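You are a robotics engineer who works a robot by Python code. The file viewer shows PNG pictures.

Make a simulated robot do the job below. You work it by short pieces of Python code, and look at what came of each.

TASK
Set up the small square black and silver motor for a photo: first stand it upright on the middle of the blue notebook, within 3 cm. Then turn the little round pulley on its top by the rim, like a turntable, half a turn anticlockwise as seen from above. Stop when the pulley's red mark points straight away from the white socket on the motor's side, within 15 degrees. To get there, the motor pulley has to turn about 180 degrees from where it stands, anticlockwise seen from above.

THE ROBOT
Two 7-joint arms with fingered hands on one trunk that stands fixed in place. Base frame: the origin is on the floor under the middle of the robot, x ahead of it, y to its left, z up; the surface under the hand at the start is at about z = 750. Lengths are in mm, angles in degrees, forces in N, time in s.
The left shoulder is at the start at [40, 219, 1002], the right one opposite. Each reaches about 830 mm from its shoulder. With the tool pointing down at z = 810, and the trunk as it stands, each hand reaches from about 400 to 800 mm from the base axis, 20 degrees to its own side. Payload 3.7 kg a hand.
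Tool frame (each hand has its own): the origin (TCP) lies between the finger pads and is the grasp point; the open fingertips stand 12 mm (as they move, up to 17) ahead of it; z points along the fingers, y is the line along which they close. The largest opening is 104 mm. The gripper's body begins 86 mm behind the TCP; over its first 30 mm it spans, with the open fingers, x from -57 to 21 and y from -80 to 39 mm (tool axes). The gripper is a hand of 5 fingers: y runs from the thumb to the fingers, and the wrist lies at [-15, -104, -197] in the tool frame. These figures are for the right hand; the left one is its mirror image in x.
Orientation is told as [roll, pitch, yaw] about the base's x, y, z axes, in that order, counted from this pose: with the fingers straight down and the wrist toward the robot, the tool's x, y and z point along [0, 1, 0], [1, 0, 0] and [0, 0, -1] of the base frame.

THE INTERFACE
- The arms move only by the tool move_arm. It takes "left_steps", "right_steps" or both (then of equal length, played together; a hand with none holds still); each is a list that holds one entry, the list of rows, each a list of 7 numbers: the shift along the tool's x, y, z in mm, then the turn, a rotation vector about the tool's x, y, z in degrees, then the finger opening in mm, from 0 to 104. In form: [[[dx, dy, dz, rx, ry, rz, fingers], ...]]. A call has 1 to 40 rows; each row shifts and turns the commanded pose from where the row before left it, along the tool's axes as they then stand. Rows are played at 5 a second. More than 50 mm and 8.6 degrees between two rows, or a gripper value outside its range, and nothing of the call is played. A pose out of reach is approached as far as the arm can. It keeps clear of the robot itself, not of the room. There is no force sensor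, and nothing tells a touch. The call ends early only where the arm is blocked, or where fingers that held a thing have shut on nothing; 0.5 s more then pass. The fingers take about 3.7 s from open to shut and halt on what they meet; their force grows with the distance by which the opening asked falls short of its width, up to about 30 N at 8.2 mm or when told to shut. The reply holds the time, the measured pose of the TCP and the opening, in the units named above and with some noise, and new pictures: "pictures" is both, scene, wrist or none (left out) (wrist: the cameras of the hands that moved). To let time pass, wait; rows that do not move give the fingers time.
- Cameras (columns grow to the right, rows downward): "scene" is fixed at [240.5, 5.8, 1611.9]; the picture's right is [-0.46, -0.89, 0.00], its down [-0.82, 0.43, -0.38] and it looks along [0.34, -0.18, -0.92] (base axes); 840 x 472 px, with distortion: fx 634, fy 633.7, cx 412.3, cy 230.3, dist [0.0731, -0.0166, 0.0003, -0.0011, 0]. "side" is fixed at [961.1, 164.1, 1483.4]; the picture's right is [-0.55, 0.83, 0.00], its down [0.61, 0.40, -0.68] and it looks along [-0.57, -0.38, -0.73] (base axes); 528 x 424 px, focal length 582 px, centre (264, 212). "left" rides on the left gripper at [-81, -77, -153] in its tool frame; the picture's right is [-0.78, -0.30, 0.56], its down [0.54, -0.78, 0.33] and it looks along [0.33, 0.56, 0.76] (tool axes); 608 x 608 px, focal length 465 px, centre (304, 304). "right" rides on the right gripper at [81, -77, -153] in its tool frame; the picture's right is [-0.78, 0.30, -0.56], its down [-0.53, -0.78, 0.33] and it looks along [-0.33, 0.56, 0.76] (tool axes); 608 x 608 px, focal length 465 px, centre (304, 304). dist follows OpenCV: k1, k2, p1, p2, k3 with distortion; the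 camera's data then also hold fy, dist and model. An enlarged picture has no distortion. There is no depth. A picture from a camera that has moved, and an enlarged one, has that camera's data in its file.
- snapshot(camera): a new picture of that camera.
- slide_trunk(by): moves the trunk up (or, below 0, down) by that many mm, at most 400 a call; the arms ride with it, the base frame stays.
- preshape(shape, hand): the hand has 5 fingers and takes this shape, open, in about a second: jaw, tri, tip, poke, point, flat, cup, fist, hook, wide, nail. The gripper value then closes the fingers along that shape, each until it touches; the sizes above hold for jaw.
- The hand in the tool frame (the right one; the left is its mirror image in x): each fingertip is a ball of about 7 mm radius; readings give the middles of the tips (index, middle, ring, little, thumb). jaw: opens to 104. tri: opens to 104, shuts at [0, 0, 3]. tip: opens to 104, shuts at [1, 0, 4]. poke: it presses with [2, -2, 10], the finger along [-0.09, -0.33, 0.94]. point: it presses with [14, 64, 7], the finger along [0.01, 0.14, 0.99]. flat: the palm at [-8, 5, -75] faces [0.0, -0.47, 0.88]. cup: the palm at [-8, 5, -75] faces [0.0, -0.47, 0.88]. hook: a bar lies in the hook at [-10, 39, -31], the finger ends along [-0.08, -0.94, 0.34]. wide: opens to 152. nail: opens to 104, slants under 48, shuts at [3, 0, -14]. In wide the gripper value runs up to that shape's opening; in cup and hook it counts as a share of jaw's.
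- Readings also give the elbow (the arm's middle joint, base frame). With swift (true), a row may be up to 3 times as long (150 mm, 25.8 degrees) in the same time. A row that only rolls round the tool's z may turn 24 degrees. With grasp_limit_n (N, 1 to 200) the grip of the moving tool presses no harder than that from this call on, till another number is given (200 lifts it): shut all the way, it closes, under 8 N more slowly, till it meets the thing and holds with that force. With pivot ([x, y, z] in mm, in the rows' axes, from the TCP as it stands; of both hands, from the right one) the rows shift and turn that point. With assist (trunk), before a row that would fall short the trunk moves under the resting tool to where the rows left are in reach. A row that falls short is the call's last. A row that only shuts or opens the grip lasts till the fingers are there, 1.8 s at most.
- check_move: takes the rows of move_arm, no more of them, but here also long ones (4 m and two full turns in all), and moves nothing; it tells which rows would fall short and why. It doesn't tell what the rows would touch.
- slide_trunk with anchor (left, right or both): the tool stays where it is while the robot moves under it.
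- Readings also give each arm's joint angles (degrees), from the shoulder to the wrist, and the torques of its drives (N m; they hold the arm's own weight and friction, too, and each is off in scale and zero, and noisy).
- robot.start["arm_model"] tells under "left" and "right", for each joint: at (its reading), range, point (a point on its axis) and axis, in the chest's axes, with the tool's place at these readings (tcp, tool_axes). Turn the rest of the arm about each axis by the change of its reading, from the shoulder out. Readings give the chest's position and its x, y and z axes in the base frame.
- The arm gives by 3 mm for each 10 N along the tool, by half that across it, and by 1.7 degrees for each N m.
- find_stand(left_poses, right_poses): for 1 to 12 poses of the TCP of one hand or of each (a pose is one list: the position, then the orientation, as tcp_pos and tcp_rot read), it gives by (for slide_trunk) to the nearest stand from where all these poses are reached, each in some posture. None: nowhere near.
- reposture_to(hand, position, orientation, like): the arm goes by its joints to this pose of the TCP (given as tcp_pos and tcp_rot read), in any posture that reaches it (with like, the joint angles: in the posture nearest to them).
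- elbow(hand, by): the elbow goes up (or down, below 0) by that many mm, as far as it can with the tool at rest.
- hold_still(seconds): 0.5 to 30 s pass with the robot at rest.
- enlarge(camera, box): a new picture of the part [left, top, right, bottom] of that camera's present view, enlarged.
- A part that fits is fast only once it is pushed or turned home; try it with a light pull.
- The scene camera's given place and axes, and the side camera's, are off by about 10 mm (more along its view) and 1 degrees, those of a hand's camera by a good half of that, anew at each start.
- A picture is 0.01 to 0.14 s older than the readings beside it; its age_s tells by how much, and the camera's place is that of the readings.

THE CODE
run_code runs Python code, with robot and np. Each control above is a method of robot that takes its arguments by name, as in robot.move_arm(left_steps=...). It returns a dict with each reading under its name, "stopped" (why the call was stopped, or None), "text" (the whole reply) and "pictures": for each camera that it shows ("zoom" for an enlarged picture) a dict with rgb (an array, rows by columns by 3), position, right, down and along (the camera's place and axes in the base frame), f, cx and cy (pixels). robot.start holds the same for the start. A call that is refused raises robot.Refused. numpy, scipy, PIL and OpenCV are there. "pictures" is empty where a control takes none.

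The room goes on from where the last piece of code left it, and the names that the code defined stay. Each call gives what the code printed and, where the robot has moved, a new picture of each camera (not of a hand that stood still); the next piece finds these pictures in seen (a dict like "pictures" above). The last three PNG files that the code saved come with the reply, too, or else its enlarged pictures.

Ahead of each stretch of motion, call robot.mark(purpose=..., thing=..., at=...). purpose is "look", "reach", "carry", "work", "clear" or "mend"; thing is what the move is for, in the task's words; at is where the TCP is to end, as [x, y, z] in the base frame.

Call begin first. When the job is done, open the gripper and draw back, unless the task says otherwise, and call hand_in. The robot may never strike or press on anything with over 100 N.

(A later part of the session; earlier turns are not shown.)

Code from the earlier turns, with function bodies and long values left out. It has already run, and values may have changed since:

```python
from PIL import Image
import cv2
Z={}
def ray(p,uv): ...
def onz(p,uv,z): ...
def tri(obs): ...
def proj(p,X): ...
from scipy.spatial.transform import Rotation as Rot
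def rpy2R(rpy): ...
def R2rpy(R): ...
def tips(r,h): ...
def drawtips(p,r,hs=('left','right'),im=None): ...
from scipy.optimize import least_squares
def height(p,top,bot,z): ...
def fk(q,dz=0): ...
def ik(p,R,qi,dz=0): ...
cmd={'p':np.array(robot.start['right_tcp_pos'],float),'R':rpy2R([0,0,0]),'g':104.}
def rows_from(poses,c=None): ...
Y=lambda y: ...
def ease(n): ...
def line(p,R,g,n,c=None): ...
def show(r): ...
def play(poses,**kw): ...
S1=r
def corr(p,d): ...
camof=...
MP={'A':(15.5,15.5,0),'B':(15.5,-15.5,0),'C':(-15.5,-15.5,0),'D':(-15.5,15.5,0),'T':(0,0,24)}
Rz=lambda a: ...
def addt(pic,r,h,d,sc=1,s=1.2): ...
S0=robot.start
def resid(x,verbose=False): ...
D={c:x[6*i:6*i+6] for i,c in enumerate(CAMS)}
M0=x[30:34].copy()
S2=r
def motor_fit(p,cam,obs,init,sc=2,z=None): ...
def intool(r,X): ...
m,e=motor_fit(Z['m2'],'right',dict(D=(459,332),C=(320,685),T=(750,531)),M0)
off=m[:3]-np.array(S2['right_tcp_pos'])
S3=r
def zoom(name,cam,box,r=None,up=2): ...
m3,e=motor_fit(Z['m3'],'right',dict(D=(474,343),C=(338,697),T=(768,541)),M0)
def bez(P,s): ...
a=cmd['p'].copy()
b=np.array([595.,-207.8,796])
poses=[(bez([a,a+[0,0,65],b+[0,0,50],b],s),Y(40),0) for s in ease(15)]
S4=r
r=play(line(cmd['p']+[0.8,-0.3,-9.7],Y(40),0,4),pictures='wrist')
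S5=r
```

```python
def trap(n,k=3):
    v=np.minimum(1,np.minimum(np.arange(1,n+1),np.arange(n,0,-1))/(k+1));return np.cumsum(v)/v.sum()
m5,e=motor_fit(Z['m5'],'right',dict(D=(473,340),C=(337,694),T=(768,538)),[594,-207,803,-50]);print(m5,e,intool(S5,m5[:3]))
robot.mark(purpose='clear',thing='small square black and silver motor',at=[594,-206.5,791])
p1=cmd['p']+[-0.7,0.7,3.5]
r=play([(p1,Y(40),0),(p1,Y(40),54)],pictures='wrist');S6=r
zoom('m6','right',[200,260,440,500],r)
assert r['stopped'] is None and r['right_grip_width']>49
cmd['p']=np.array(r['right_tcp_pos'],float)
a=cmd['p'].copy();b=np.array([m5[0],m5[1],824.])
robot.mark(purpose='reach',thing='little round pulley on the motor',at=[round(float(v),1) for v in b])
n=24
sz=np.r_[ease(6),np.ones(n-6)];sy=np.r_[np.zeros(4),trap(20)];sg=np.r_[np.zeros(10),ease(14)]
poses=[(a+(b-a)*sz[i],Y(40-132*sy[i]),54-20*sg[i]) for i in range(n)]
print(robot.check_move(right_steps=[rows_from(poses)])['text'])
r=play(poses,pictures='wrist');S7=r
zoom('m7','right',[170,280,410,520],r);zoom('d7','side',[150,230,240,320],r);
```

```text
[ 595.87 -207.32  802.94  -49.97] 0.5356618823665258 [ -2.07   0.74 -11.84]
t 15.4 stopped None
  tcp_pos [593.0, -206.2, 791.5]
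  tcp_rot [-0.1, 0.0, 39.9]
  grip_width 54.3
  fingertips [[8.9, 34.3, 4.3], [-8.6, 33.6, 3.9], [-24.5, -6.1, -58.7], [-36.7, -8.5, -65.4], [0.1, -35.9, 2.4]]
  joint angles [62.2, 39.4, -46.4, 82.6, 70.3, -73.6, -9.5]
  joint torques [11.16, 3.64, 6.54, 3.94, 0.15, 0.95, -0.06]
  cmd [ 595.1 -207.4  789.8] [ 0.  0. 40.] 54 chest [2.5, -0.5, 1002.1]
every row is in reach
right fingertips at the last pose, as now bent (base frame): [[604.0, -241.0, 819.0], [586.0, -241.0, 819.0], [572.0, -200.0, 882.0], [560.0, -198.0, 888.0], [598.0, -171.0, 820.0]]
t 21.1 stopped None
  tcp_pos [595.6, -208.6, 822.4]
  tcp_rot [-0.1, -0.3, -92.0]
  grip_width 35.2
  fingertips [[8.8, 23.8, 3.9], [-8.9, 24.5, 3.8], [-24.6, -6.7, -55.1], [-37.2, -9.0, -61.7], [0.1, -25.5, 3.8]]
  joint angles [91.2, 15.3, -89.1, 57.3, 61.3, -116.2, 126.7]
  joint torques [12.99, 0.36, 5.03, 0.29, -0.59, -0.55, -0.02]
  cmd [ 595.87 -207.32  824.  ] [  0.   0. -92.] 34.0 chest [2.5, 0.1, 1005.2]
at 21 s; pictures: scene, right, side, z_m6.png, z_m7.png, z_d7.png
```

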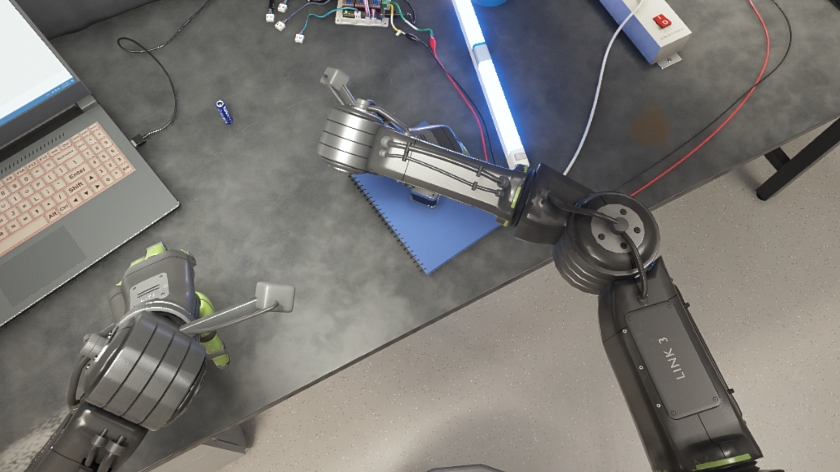

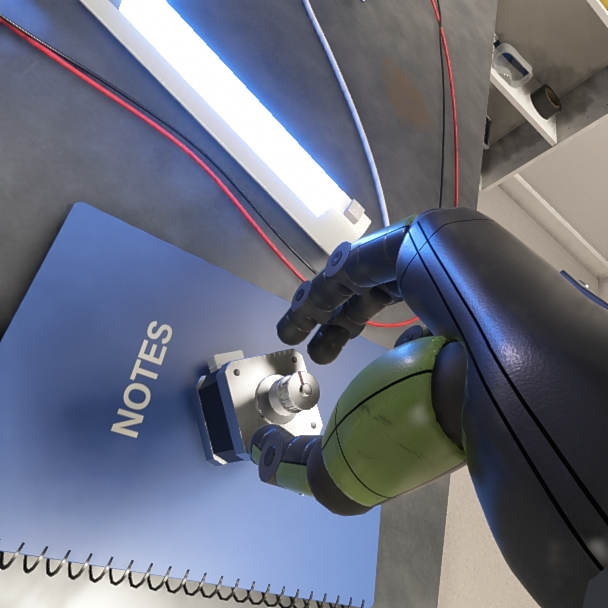

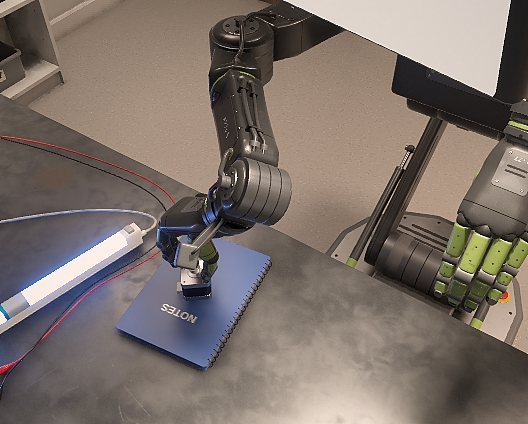

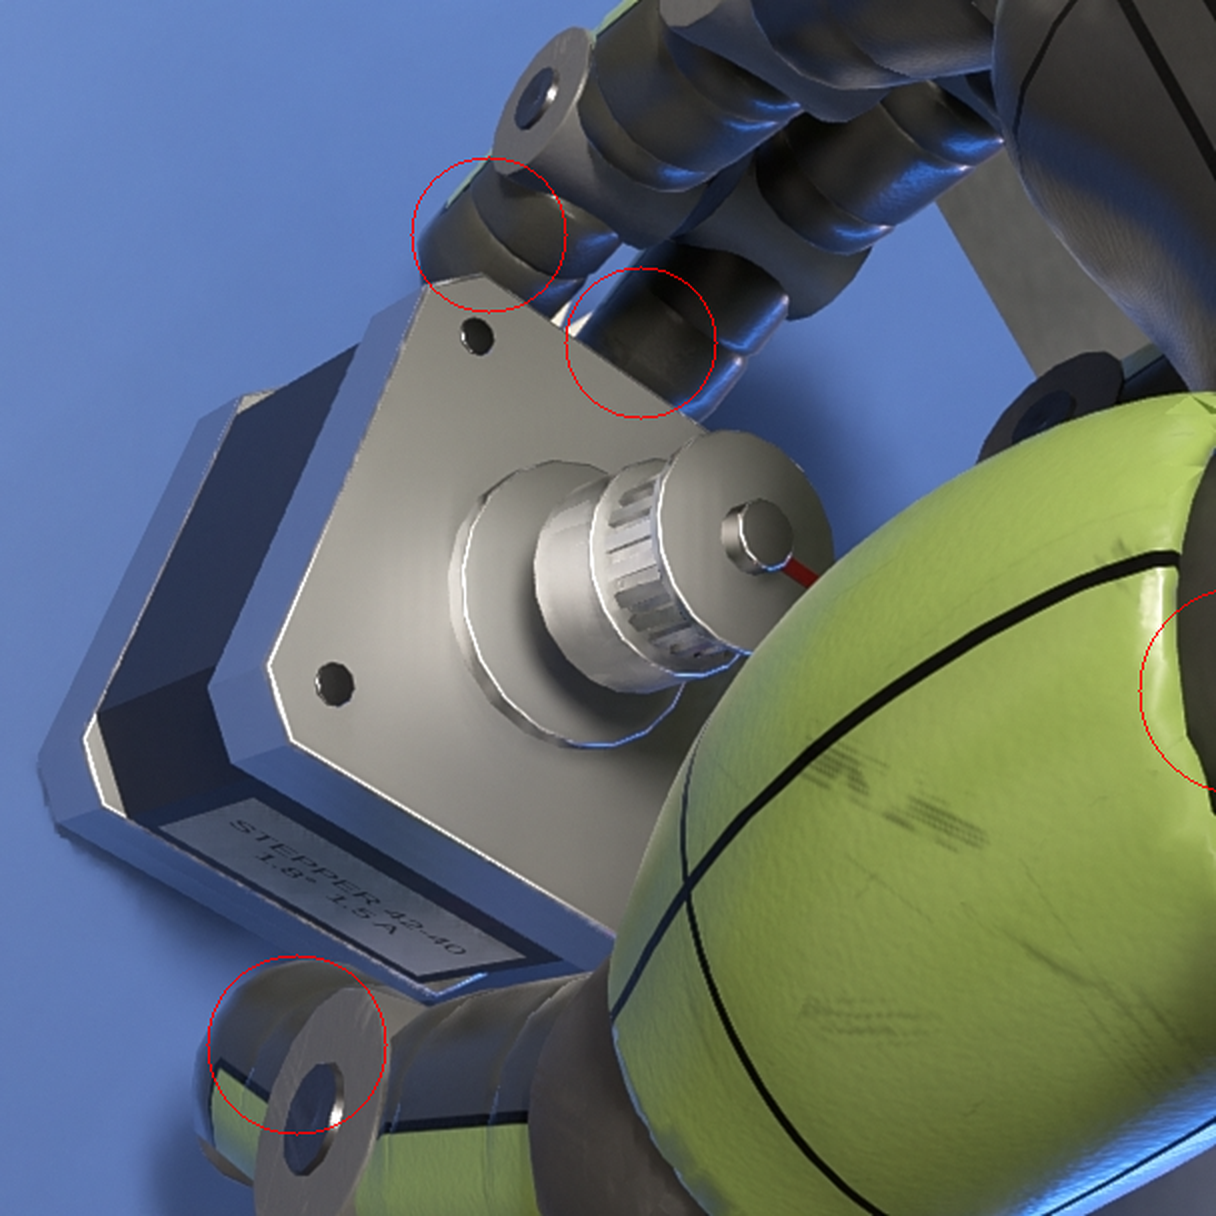

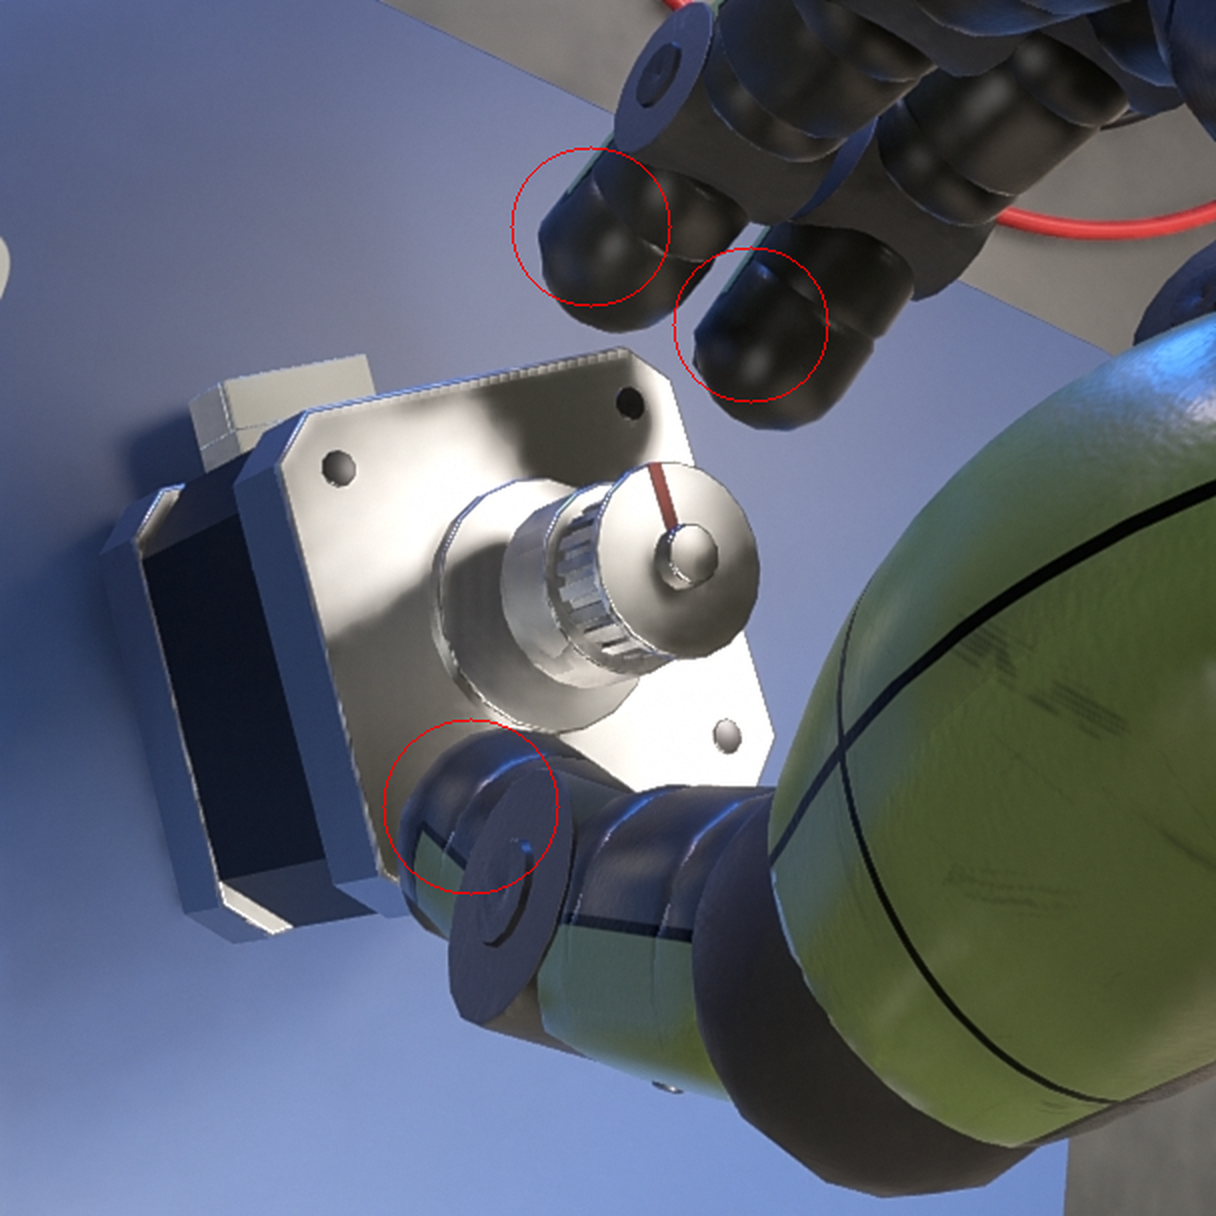

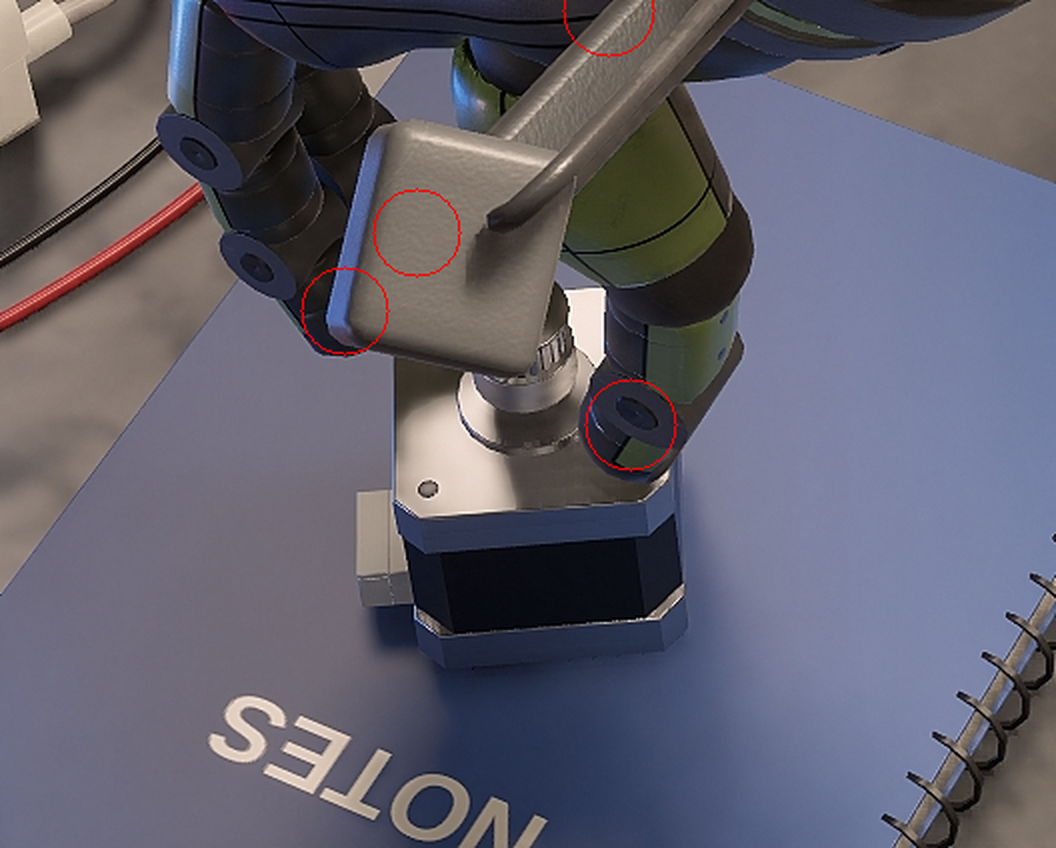

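```python
def mount(r):
    p=r['pictures']['right'];R=rpy2R(r['right_tcp_rot'])
    return R.T@(p['position']-r['right_tcp_pos']),R.T@np.array([p['right'],p['down'],p['along']]).T
ms=[mount(s) for s in [S0,S1,S2,S3,S4,S5,S6,S7]]
print(np.array([m[0] for m in ms]))
Cp=np.mean([m[0] for m in ms],0);CR=Rot.from_matrix([m[1] for m in ms]).mean().as_matrix()
def tcp_of(p):
    R=np.array([p['right'],p['down'],p['along']]).T@CR.T
    return p['position']-R@Cp,R
def toolcam(p):
    q=dict(p);q['position']=Cp.copy();q['right'],q['down'],q['along']=CR.T;return corr(q,D['right'])
for k,s in zip(['m1','m2','m3','m4','m5','m6','m7'],[S1,S2,S3,S4,S5,S6,S7]):
    t,R=tcp_of(Z[k]);print(k,t,R2rpy(R),s['right_tcp_pos'],tcp_of(s['pictures']['right'])[0])
for i in range(3):
    t,R=tcp_of(robot.snapshot(camera='right')['pictures']['right']);print(t,R2rpy(R))
def mfit_tool(p,obs,yaw,sc=2,full=False):
    q=toolcam(p);F=np.diag([1,-1,-1.])
    def f(m):
        Rm=F@Rz(m[3])
        if full: Rm=Rot.from_rotvec(np.radians([m[4],m[5],0])).as_matrix()@Rm
        return np.concatenate([proj(q,m[:3]+Rm@np.array(MP[k]))-np.array(uv)/sc for k,uv in obs.items()])
    s=least_squares(f,[0,0,10,yaw]+([0,0] if full else []));return s.x,round(float(np.abs(s.fun).max()),2)
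o6=dict(D=(476,336),C=(334,684),T=(765,535));o7=dict(A=(338,468),B=(629,403),C=(727,736),T=(692,554))
print(mfit_tool(Z['m3'],dict(D=(474,343),C=(338,697),T=(768,541)),180))
print(mfit_tool(Z['m6'],o6,180),motor_fit(Z['m6'],'right',o6,m5))
print(mfit_tool(Z['m7'],o7,-48),motor_fit(Z['m7'],'right',o7,m5))
def zoomt(name,box,r,up=2):
    p=robot.enlarge(camera='right',box=box)['pictures']['zoom'];Z[name]=p;camof[name]='right';q=toolcam(p)
    im=cv2.resize(p['rgb'],None,fx=up,fy=up,interpolation=cv2.INTER_LANCZOS4)
    for i in (0,1,4):
        X=np.array(r['right_fingertips'][i]);uv=proj(q,X)*up
        cv2.circle(im,(int(uv[0]),int(uv[1])),int(up*7*q['f']/np.linalg.norm(X-q['position'])),(255,255,0),1)
    Image.fromarray(im).save(f'z_{name}.png');t,R=tcp_of(p);print('tcp now',t,R2rpy(R))
zoomt('m7b',[170,280,410,520],S7)
```

```text
[[  82.93  -76.82 -153.17]
 [  83.05  -76.42 -151.35]
 [  83.71  -77.05 -152.45]
 [  82.32  -76.38 -153.68]
 [  80.82  -76.24 -153.64]
 [  81.13  -75.72 -151.67]
 [  81.05  -77.61 -151.64]
 [  80.25  -77.56 -153.25]]
m1 [589.76 -16.47 854.52] [-0.05 -0.04 39.95] [590.3, -17.6, 855.8] [589.76 -16.47 854.52]
m2 [593.19 -23.06 778.12] [-0.1  -0.05 39.99] [594.5, -24.3, 778.2] [593.19 -23.06 778.12]
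m3 [592.37 -23.19 778.48] [-0.12 -0.03 39.96] [592.5, -23.5, 777.5] [592.37 -23.19 778.48]
m4 [ 594.13 -207.24  797.37] [-0.    0.03 39.92] [593.3, -206.9, 796.5] [ 594.13 -207.24  797.37]
m5 [ 595.49 -205.92  790.3 ] [-0.11 -0.19 39.95] [594.0, -206.2, 791.1] [ 595.49 -205.92  790.3 ]
m6 [ 592.82 -207.42  790.5 ] [-0.11  0.04 39.94] [593.0, -206.2, 791.5] [ 592.82 -207.42  790.5 ]
m7 [ 594.01 -207.51  822.94] [ -0.13  -0.18 -91.92] [595.6, -208.6, 822.4] [ 594.01 -207.51  822.94]
[ 594.01 -207.51  822.94] [ -0.13  -0.18 -91.92]
[ 594.01 -207.51  822.94] [ -0.13  -0.18 -91.92]
[ 594.01 -207.51  822.94] [ -0.13  -0.18 -91.92]
(array([ -1.63,  -0.53, -12.34, 180.17]), 0.38)
(array([ -1.36,  -0.11, -12.18, 178.99]), 0.66) (array([ 593.65, -208.49,  802.59,  -51.02]), np.float64(0.5342745484089164))
(array([ -4.34,  -1.16,  19.25, -48.94]), 0.62) (array([ 589.67, -206.23,  803.71,  -50.85]), np.float64(0.4172036004246138))
tcp now [ 594.01 -207.51  822.94] [ -0.13  -0.18 -91.92]
at 21 s; pictures: z_m7b.png
```

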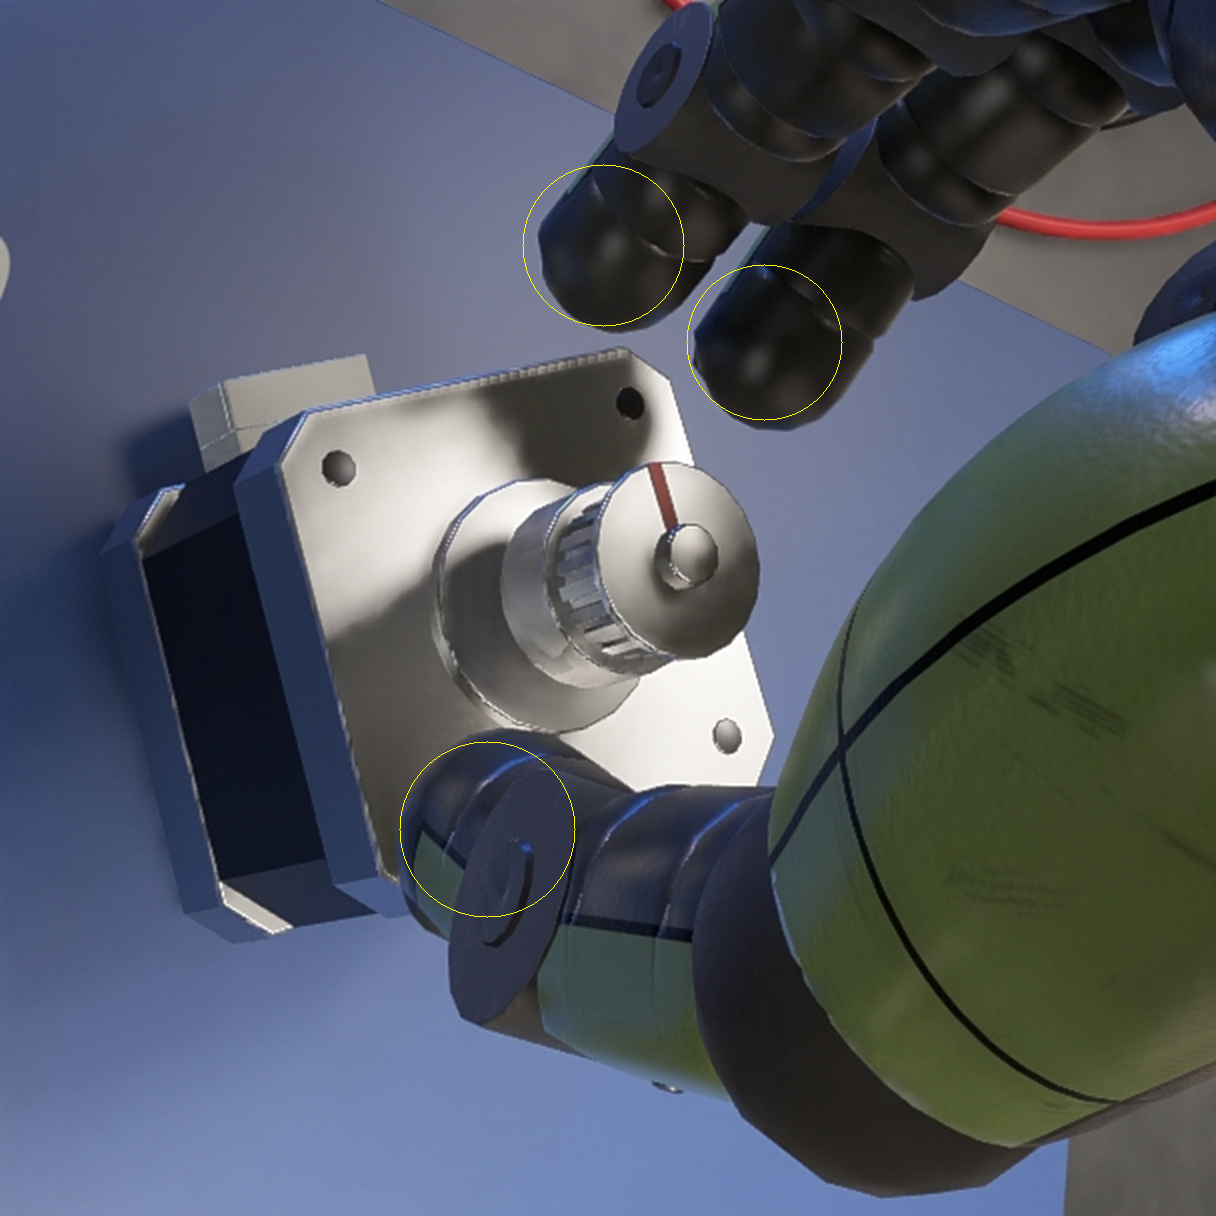

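```python
pg=cmd['p']+cmd['R']@np.array([-2.8,-1.9,-0.5])
robot.mark(purpose='reach',thing='little round pulley on the motor',at=[592.5,-206.5,823])
poses=line(pg,cmd['R'],22,3);poses+=[(pg,cmd['R'],0)]*2
r=play(poses,grasp_limit_n=6,pictures='wrist');S8=r
zoomt('m8',[170,280,410,520],r)
```

```text
t 24.1 stopped None
  tcp_pos [593.0, -205.2, 822.6]
  tcp_rot [-0.1, -0.3, -92.0]
  grip_width 7.8
  fingertips [[8.7, 9.0, 4.5], [-7.7, 11.0, 3.6], [-24.6, -7.3, -62.6], [-36.4, -7.1, -67.5], [0.3, -12.5, 2.3]]
  joint angles [95.5, 15.1, -97.3, 57.8, 69.5, -113.1, 128.9]
  joint torques [12.92, -0.46, 4.92, -0.76, -0.27, -0.62, -0.1]
  cmd [ 593.13 -205.32  824.5 ] [  0.   0. -92.] 0 chest [2.6, 0.4, 1002.7]
tcp now [ 592.76 -206.37  823.1 ] [ -0.25  -0.33 -91.94]
at 24 s; pictures: scene, right, side, z_m8.png
```

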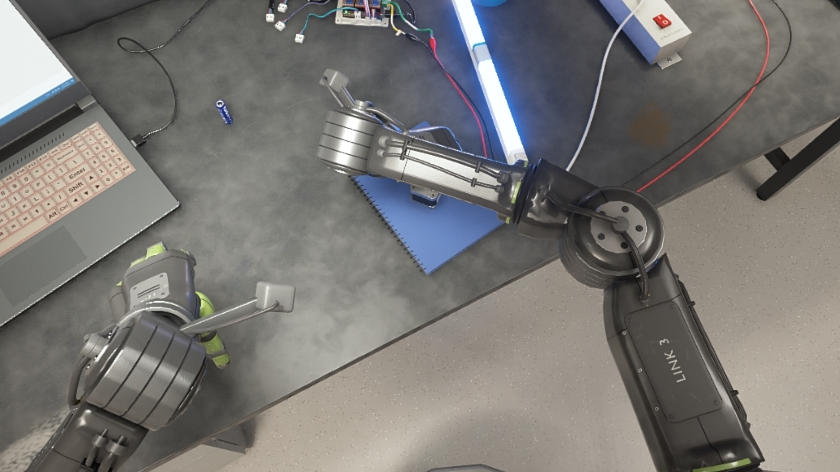

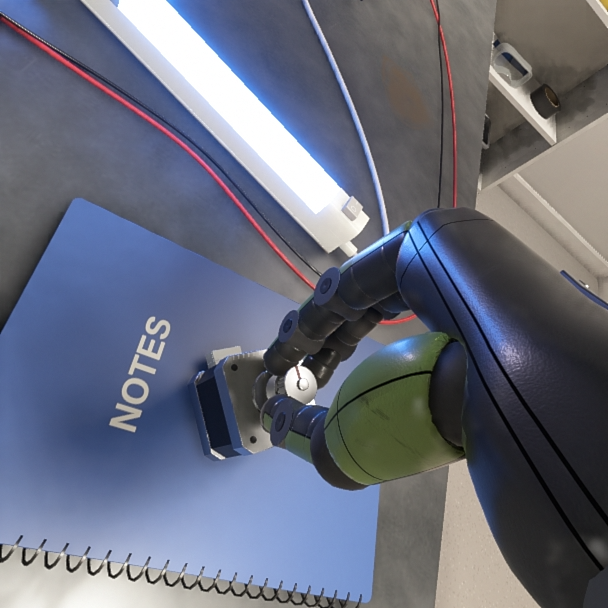

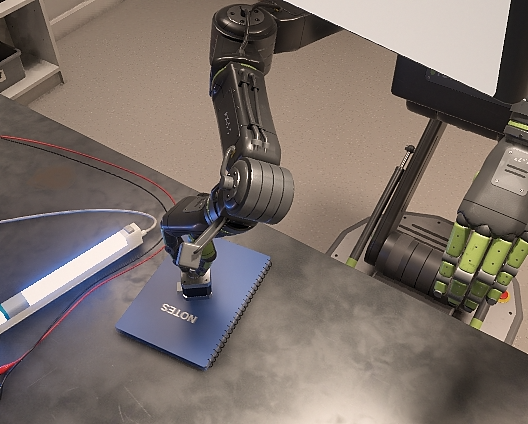

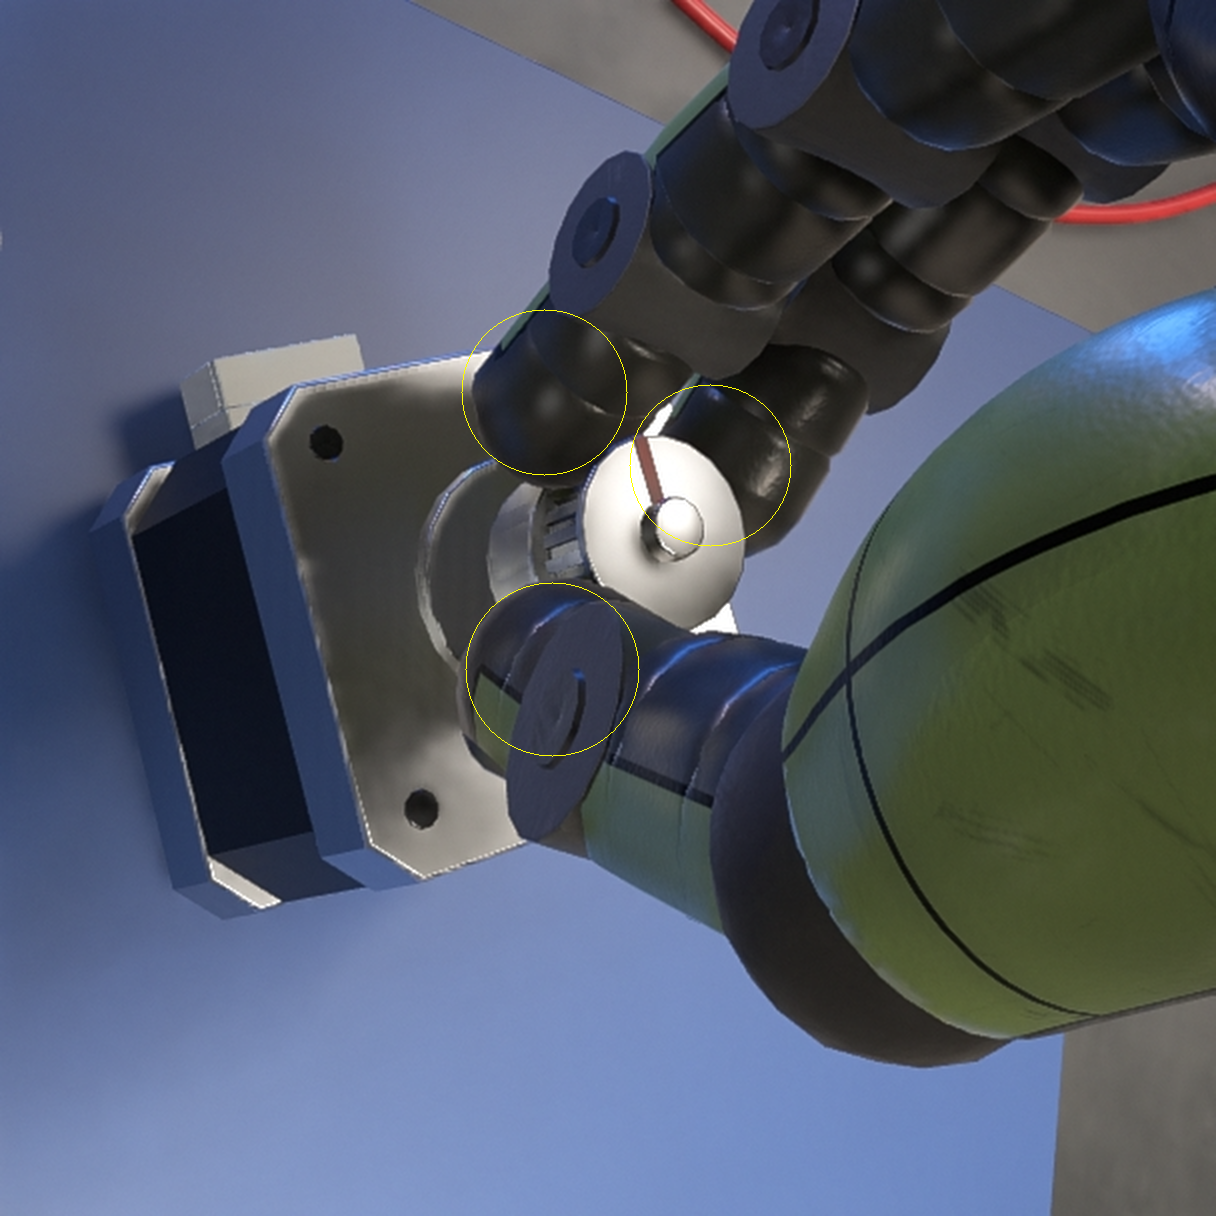

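```python
def mark_angle(p,m,uv,sc=2):
    q=toolcam(p);X=onz(q,np.array(uv)/sc,m[2]-22.1)
    d=(np.diag([1,-1,-1.])@Rz(m[3])).T@(X-m[:3]);return round(float(np.degrees(np.arctan2(d[1],d[0]))),1),round(float(np.hypot(*d[:2])),1)
m,e=mfit_tool(Z['m8'],dict(A=(326,442),D=(422,808),T=(679,526)),-48);print(m,e,mark_angle(Z['m8'],m,(641,438)))
m,e=mfit_tool(Z['m7'],o7,-48);print(m,e,mark_angle(Z['m7'],m,(655,464)))
piv=np.array([-0.6,0.4,0]);C=cmd['p']+cmd['R']@piv
robot.mark(purpose='work',thing='little round pulley on the motor',at=[592.5,-206,822])
poses=[]
for i,s in enumerate(trap(10,2)):
    R=Y(-92+60*s);poses.append((C-R@piv-[0,0,0.8*min(1,(i+1)/2)],R,0))
C=C-[0,0,0.8]
r=play(poses,pictures='wrist');S9=r
zoomt('m9',[170,280,410,520],r);zoom('d9','side',[150,230,240,320]);
```

```text
[ -2.55   0.44  19.44 -49.  ] 0.22 (-1.3, 7.6)
[ -4.34  -1.16  19.25 -48.94] 0.62 (-2.6, 7.7)
t 26.4 stopped None
  tcp_pos [592.3, -205.3, 822.7]
  tcp_rot [-0.1, -0.1, -32.0]
  grip_width 7.5
  fingertips [[7.8, 8.2, 4.0], [-9.3, 10.3, 3.9], [-25.7, -4.0, -66.2], [-37.3, -5.8, -69.5], [0.3, -12.5, 2.3]]
  joint angles [102.0, 34.8, -104.1, 90.4, 62.4, -81.9, 90.8]
  joint torques [10.31, -0.65, 6.27, -0.58, -0.43, 0.19, -0.11]
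  cmd [ 592.5  -204.98  823.7 ] [  0.   0. -32.] 0 chest [1.5, -0.5, 1002.5]
tcp now [ 590.58 -204.45  822.48] [ -0.29   0.03 -32.  ]
at 26 s; pictures: scene, right, side, z_m9.png, z_d9.png
```

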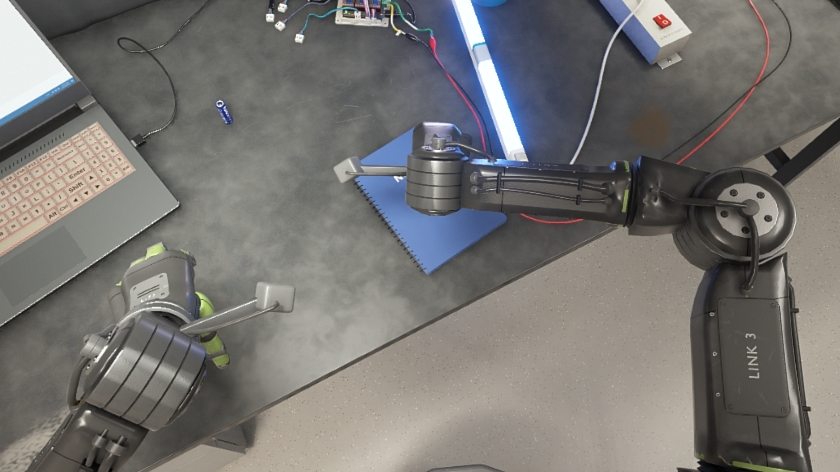

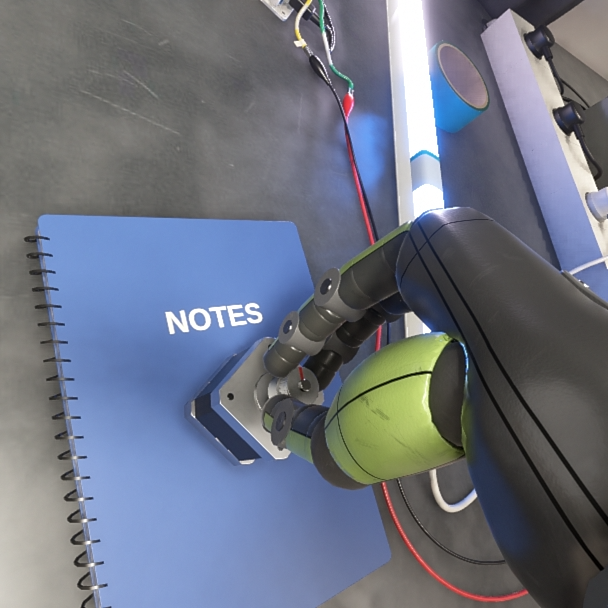

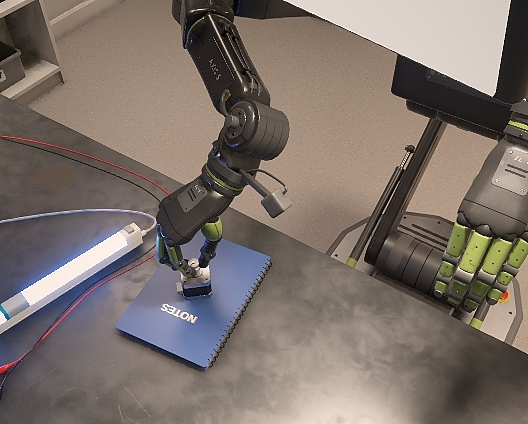

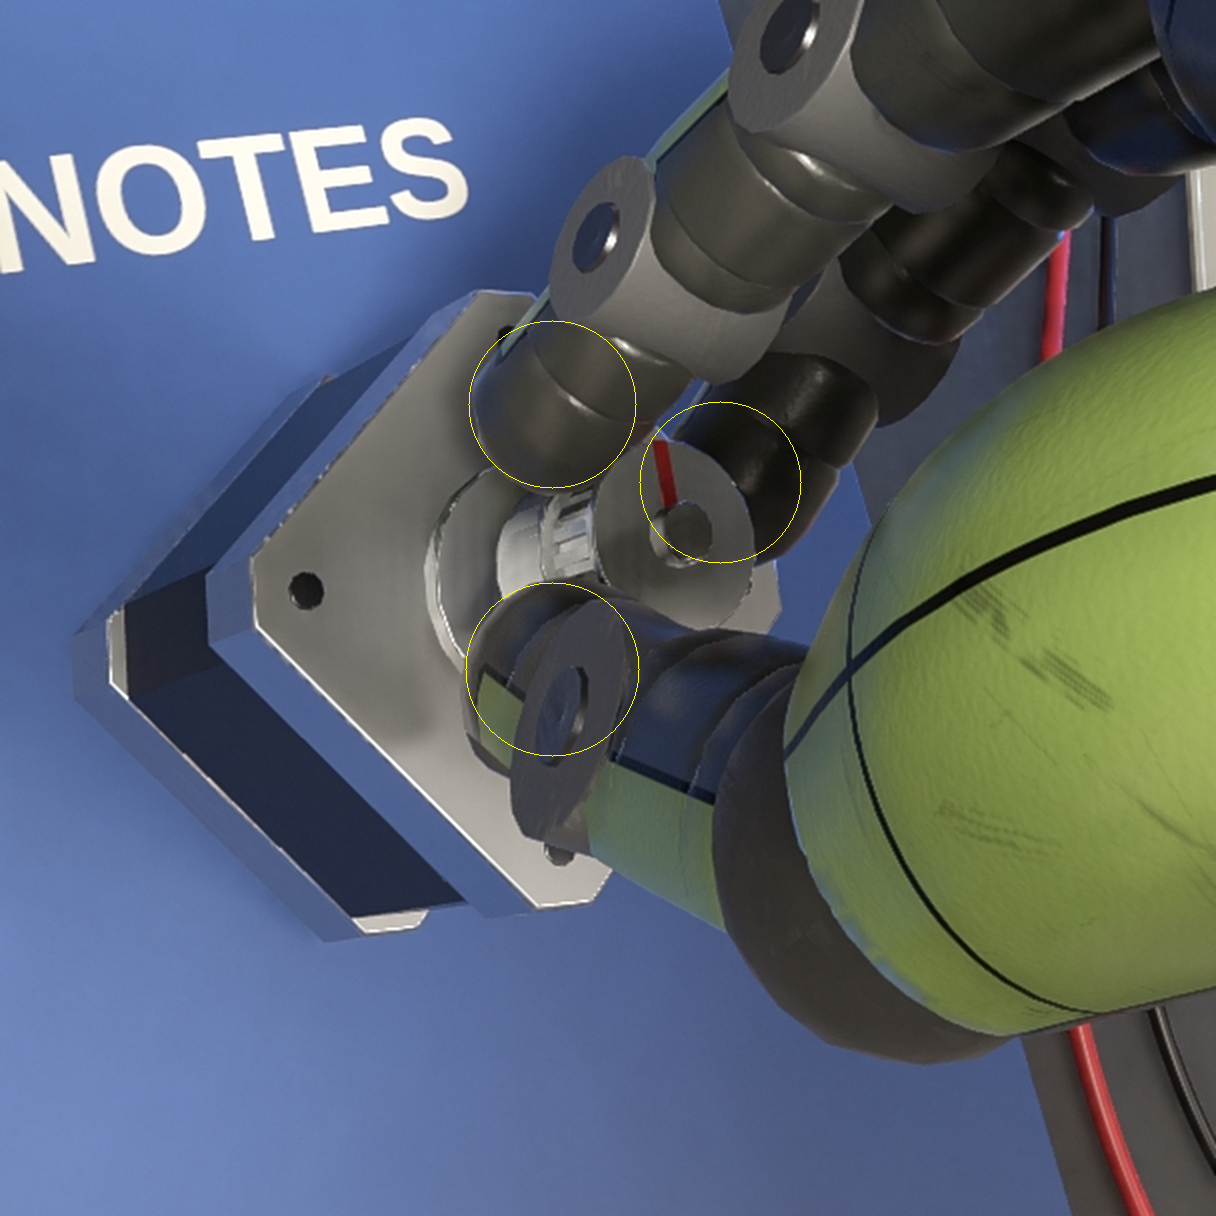

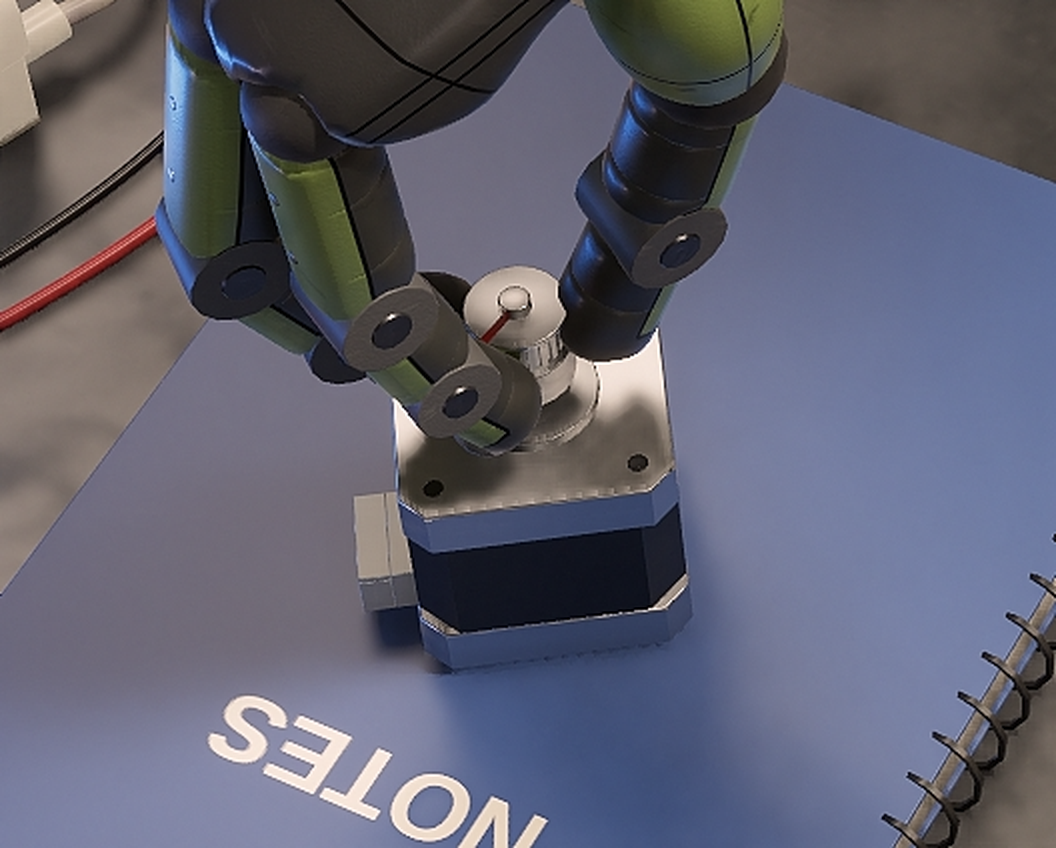

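```python
m,e=mfit_tool(Z['m9'],dict(A=(512,341),D=(306,591),C=(559,847),T=(688,533)),-108);print(m,e,mark_angle(Z['m9'],m,(660,441)))
def turn(y0,y1,n,k=2):
    return [(C-Y(y0+(y1-y0)*s)@piv,Y(y0+(y1-y0)*s),0) for s in trap(n,k)]
print(robot.check_move(right_steps=[rows_from(turn(-32,108,21))])['text'])
```

```text
[  -3.4     0.33   19.27 -105.94] 0.74 (47.9, 7.8)
every row is in reach
right fingertips at the last pose, as now bent (base frame): [[582.0, -201.0, 818.0], [597.0, -193.0, 818.0], [617.0, -203.0, 888.0], [629.0, -201.0, 892.0], [596.0, -218.0, 819.0]]
at 26 s; pictures: scene, side
```

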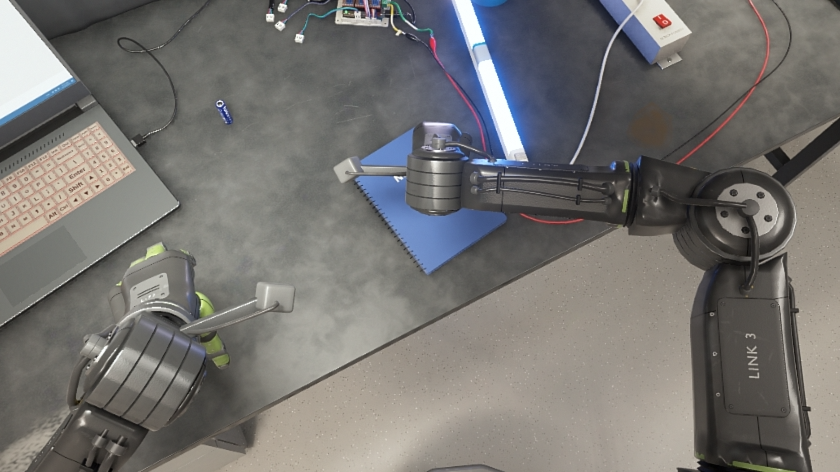

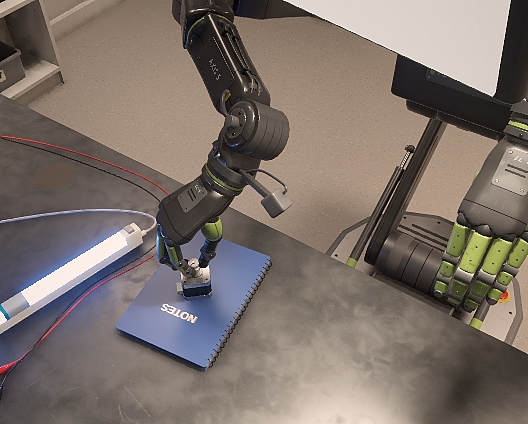

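```python
piv=np.array([-1.3,0.3,0]);C=cmd['p']+cmd['R']@piv-[0,0,0.4]
r=play(turn(-32,86,17),grasp_limit_n=9,pictures='wrist');S10=r
zoomt('m10',[170,280,410,520],r);zoom('s10','scene',[380,150,470,225]);
```

```text
t 30.1 stopped None
  tcp_pos [591.5, -207.0, 822.4]
  tcp_rot [-0.2, -0.3, 85.8]
  grip_width 8.1
  fingertips [[8.3, 6.2, 2.9], [-9.6, 10.8, 3.8], [-25.7, -4.0, -66.2], [-37.3, -5.8, -69.5], [0.1, -11.4, 2.3]]
  joint angles [89.0, 34.9, -83.2, 53.1, 120.2, -80.2, -69.7]
  joint torques [11.55, -1.4, 5.35, 0.97, 0.71, 0.0, -0.04]
  cmd [ 590.75 -206.45  823.3 ] [ 0.  0. 86.] 0 chest [2.1, -1.4, 1002.3]
tcp now [ 591.68 -207.93  822.94] [-0.45 -0.29 85.78]
at 30 s; pictures: scene, right, side, z_m10.png, z_s10.png
```

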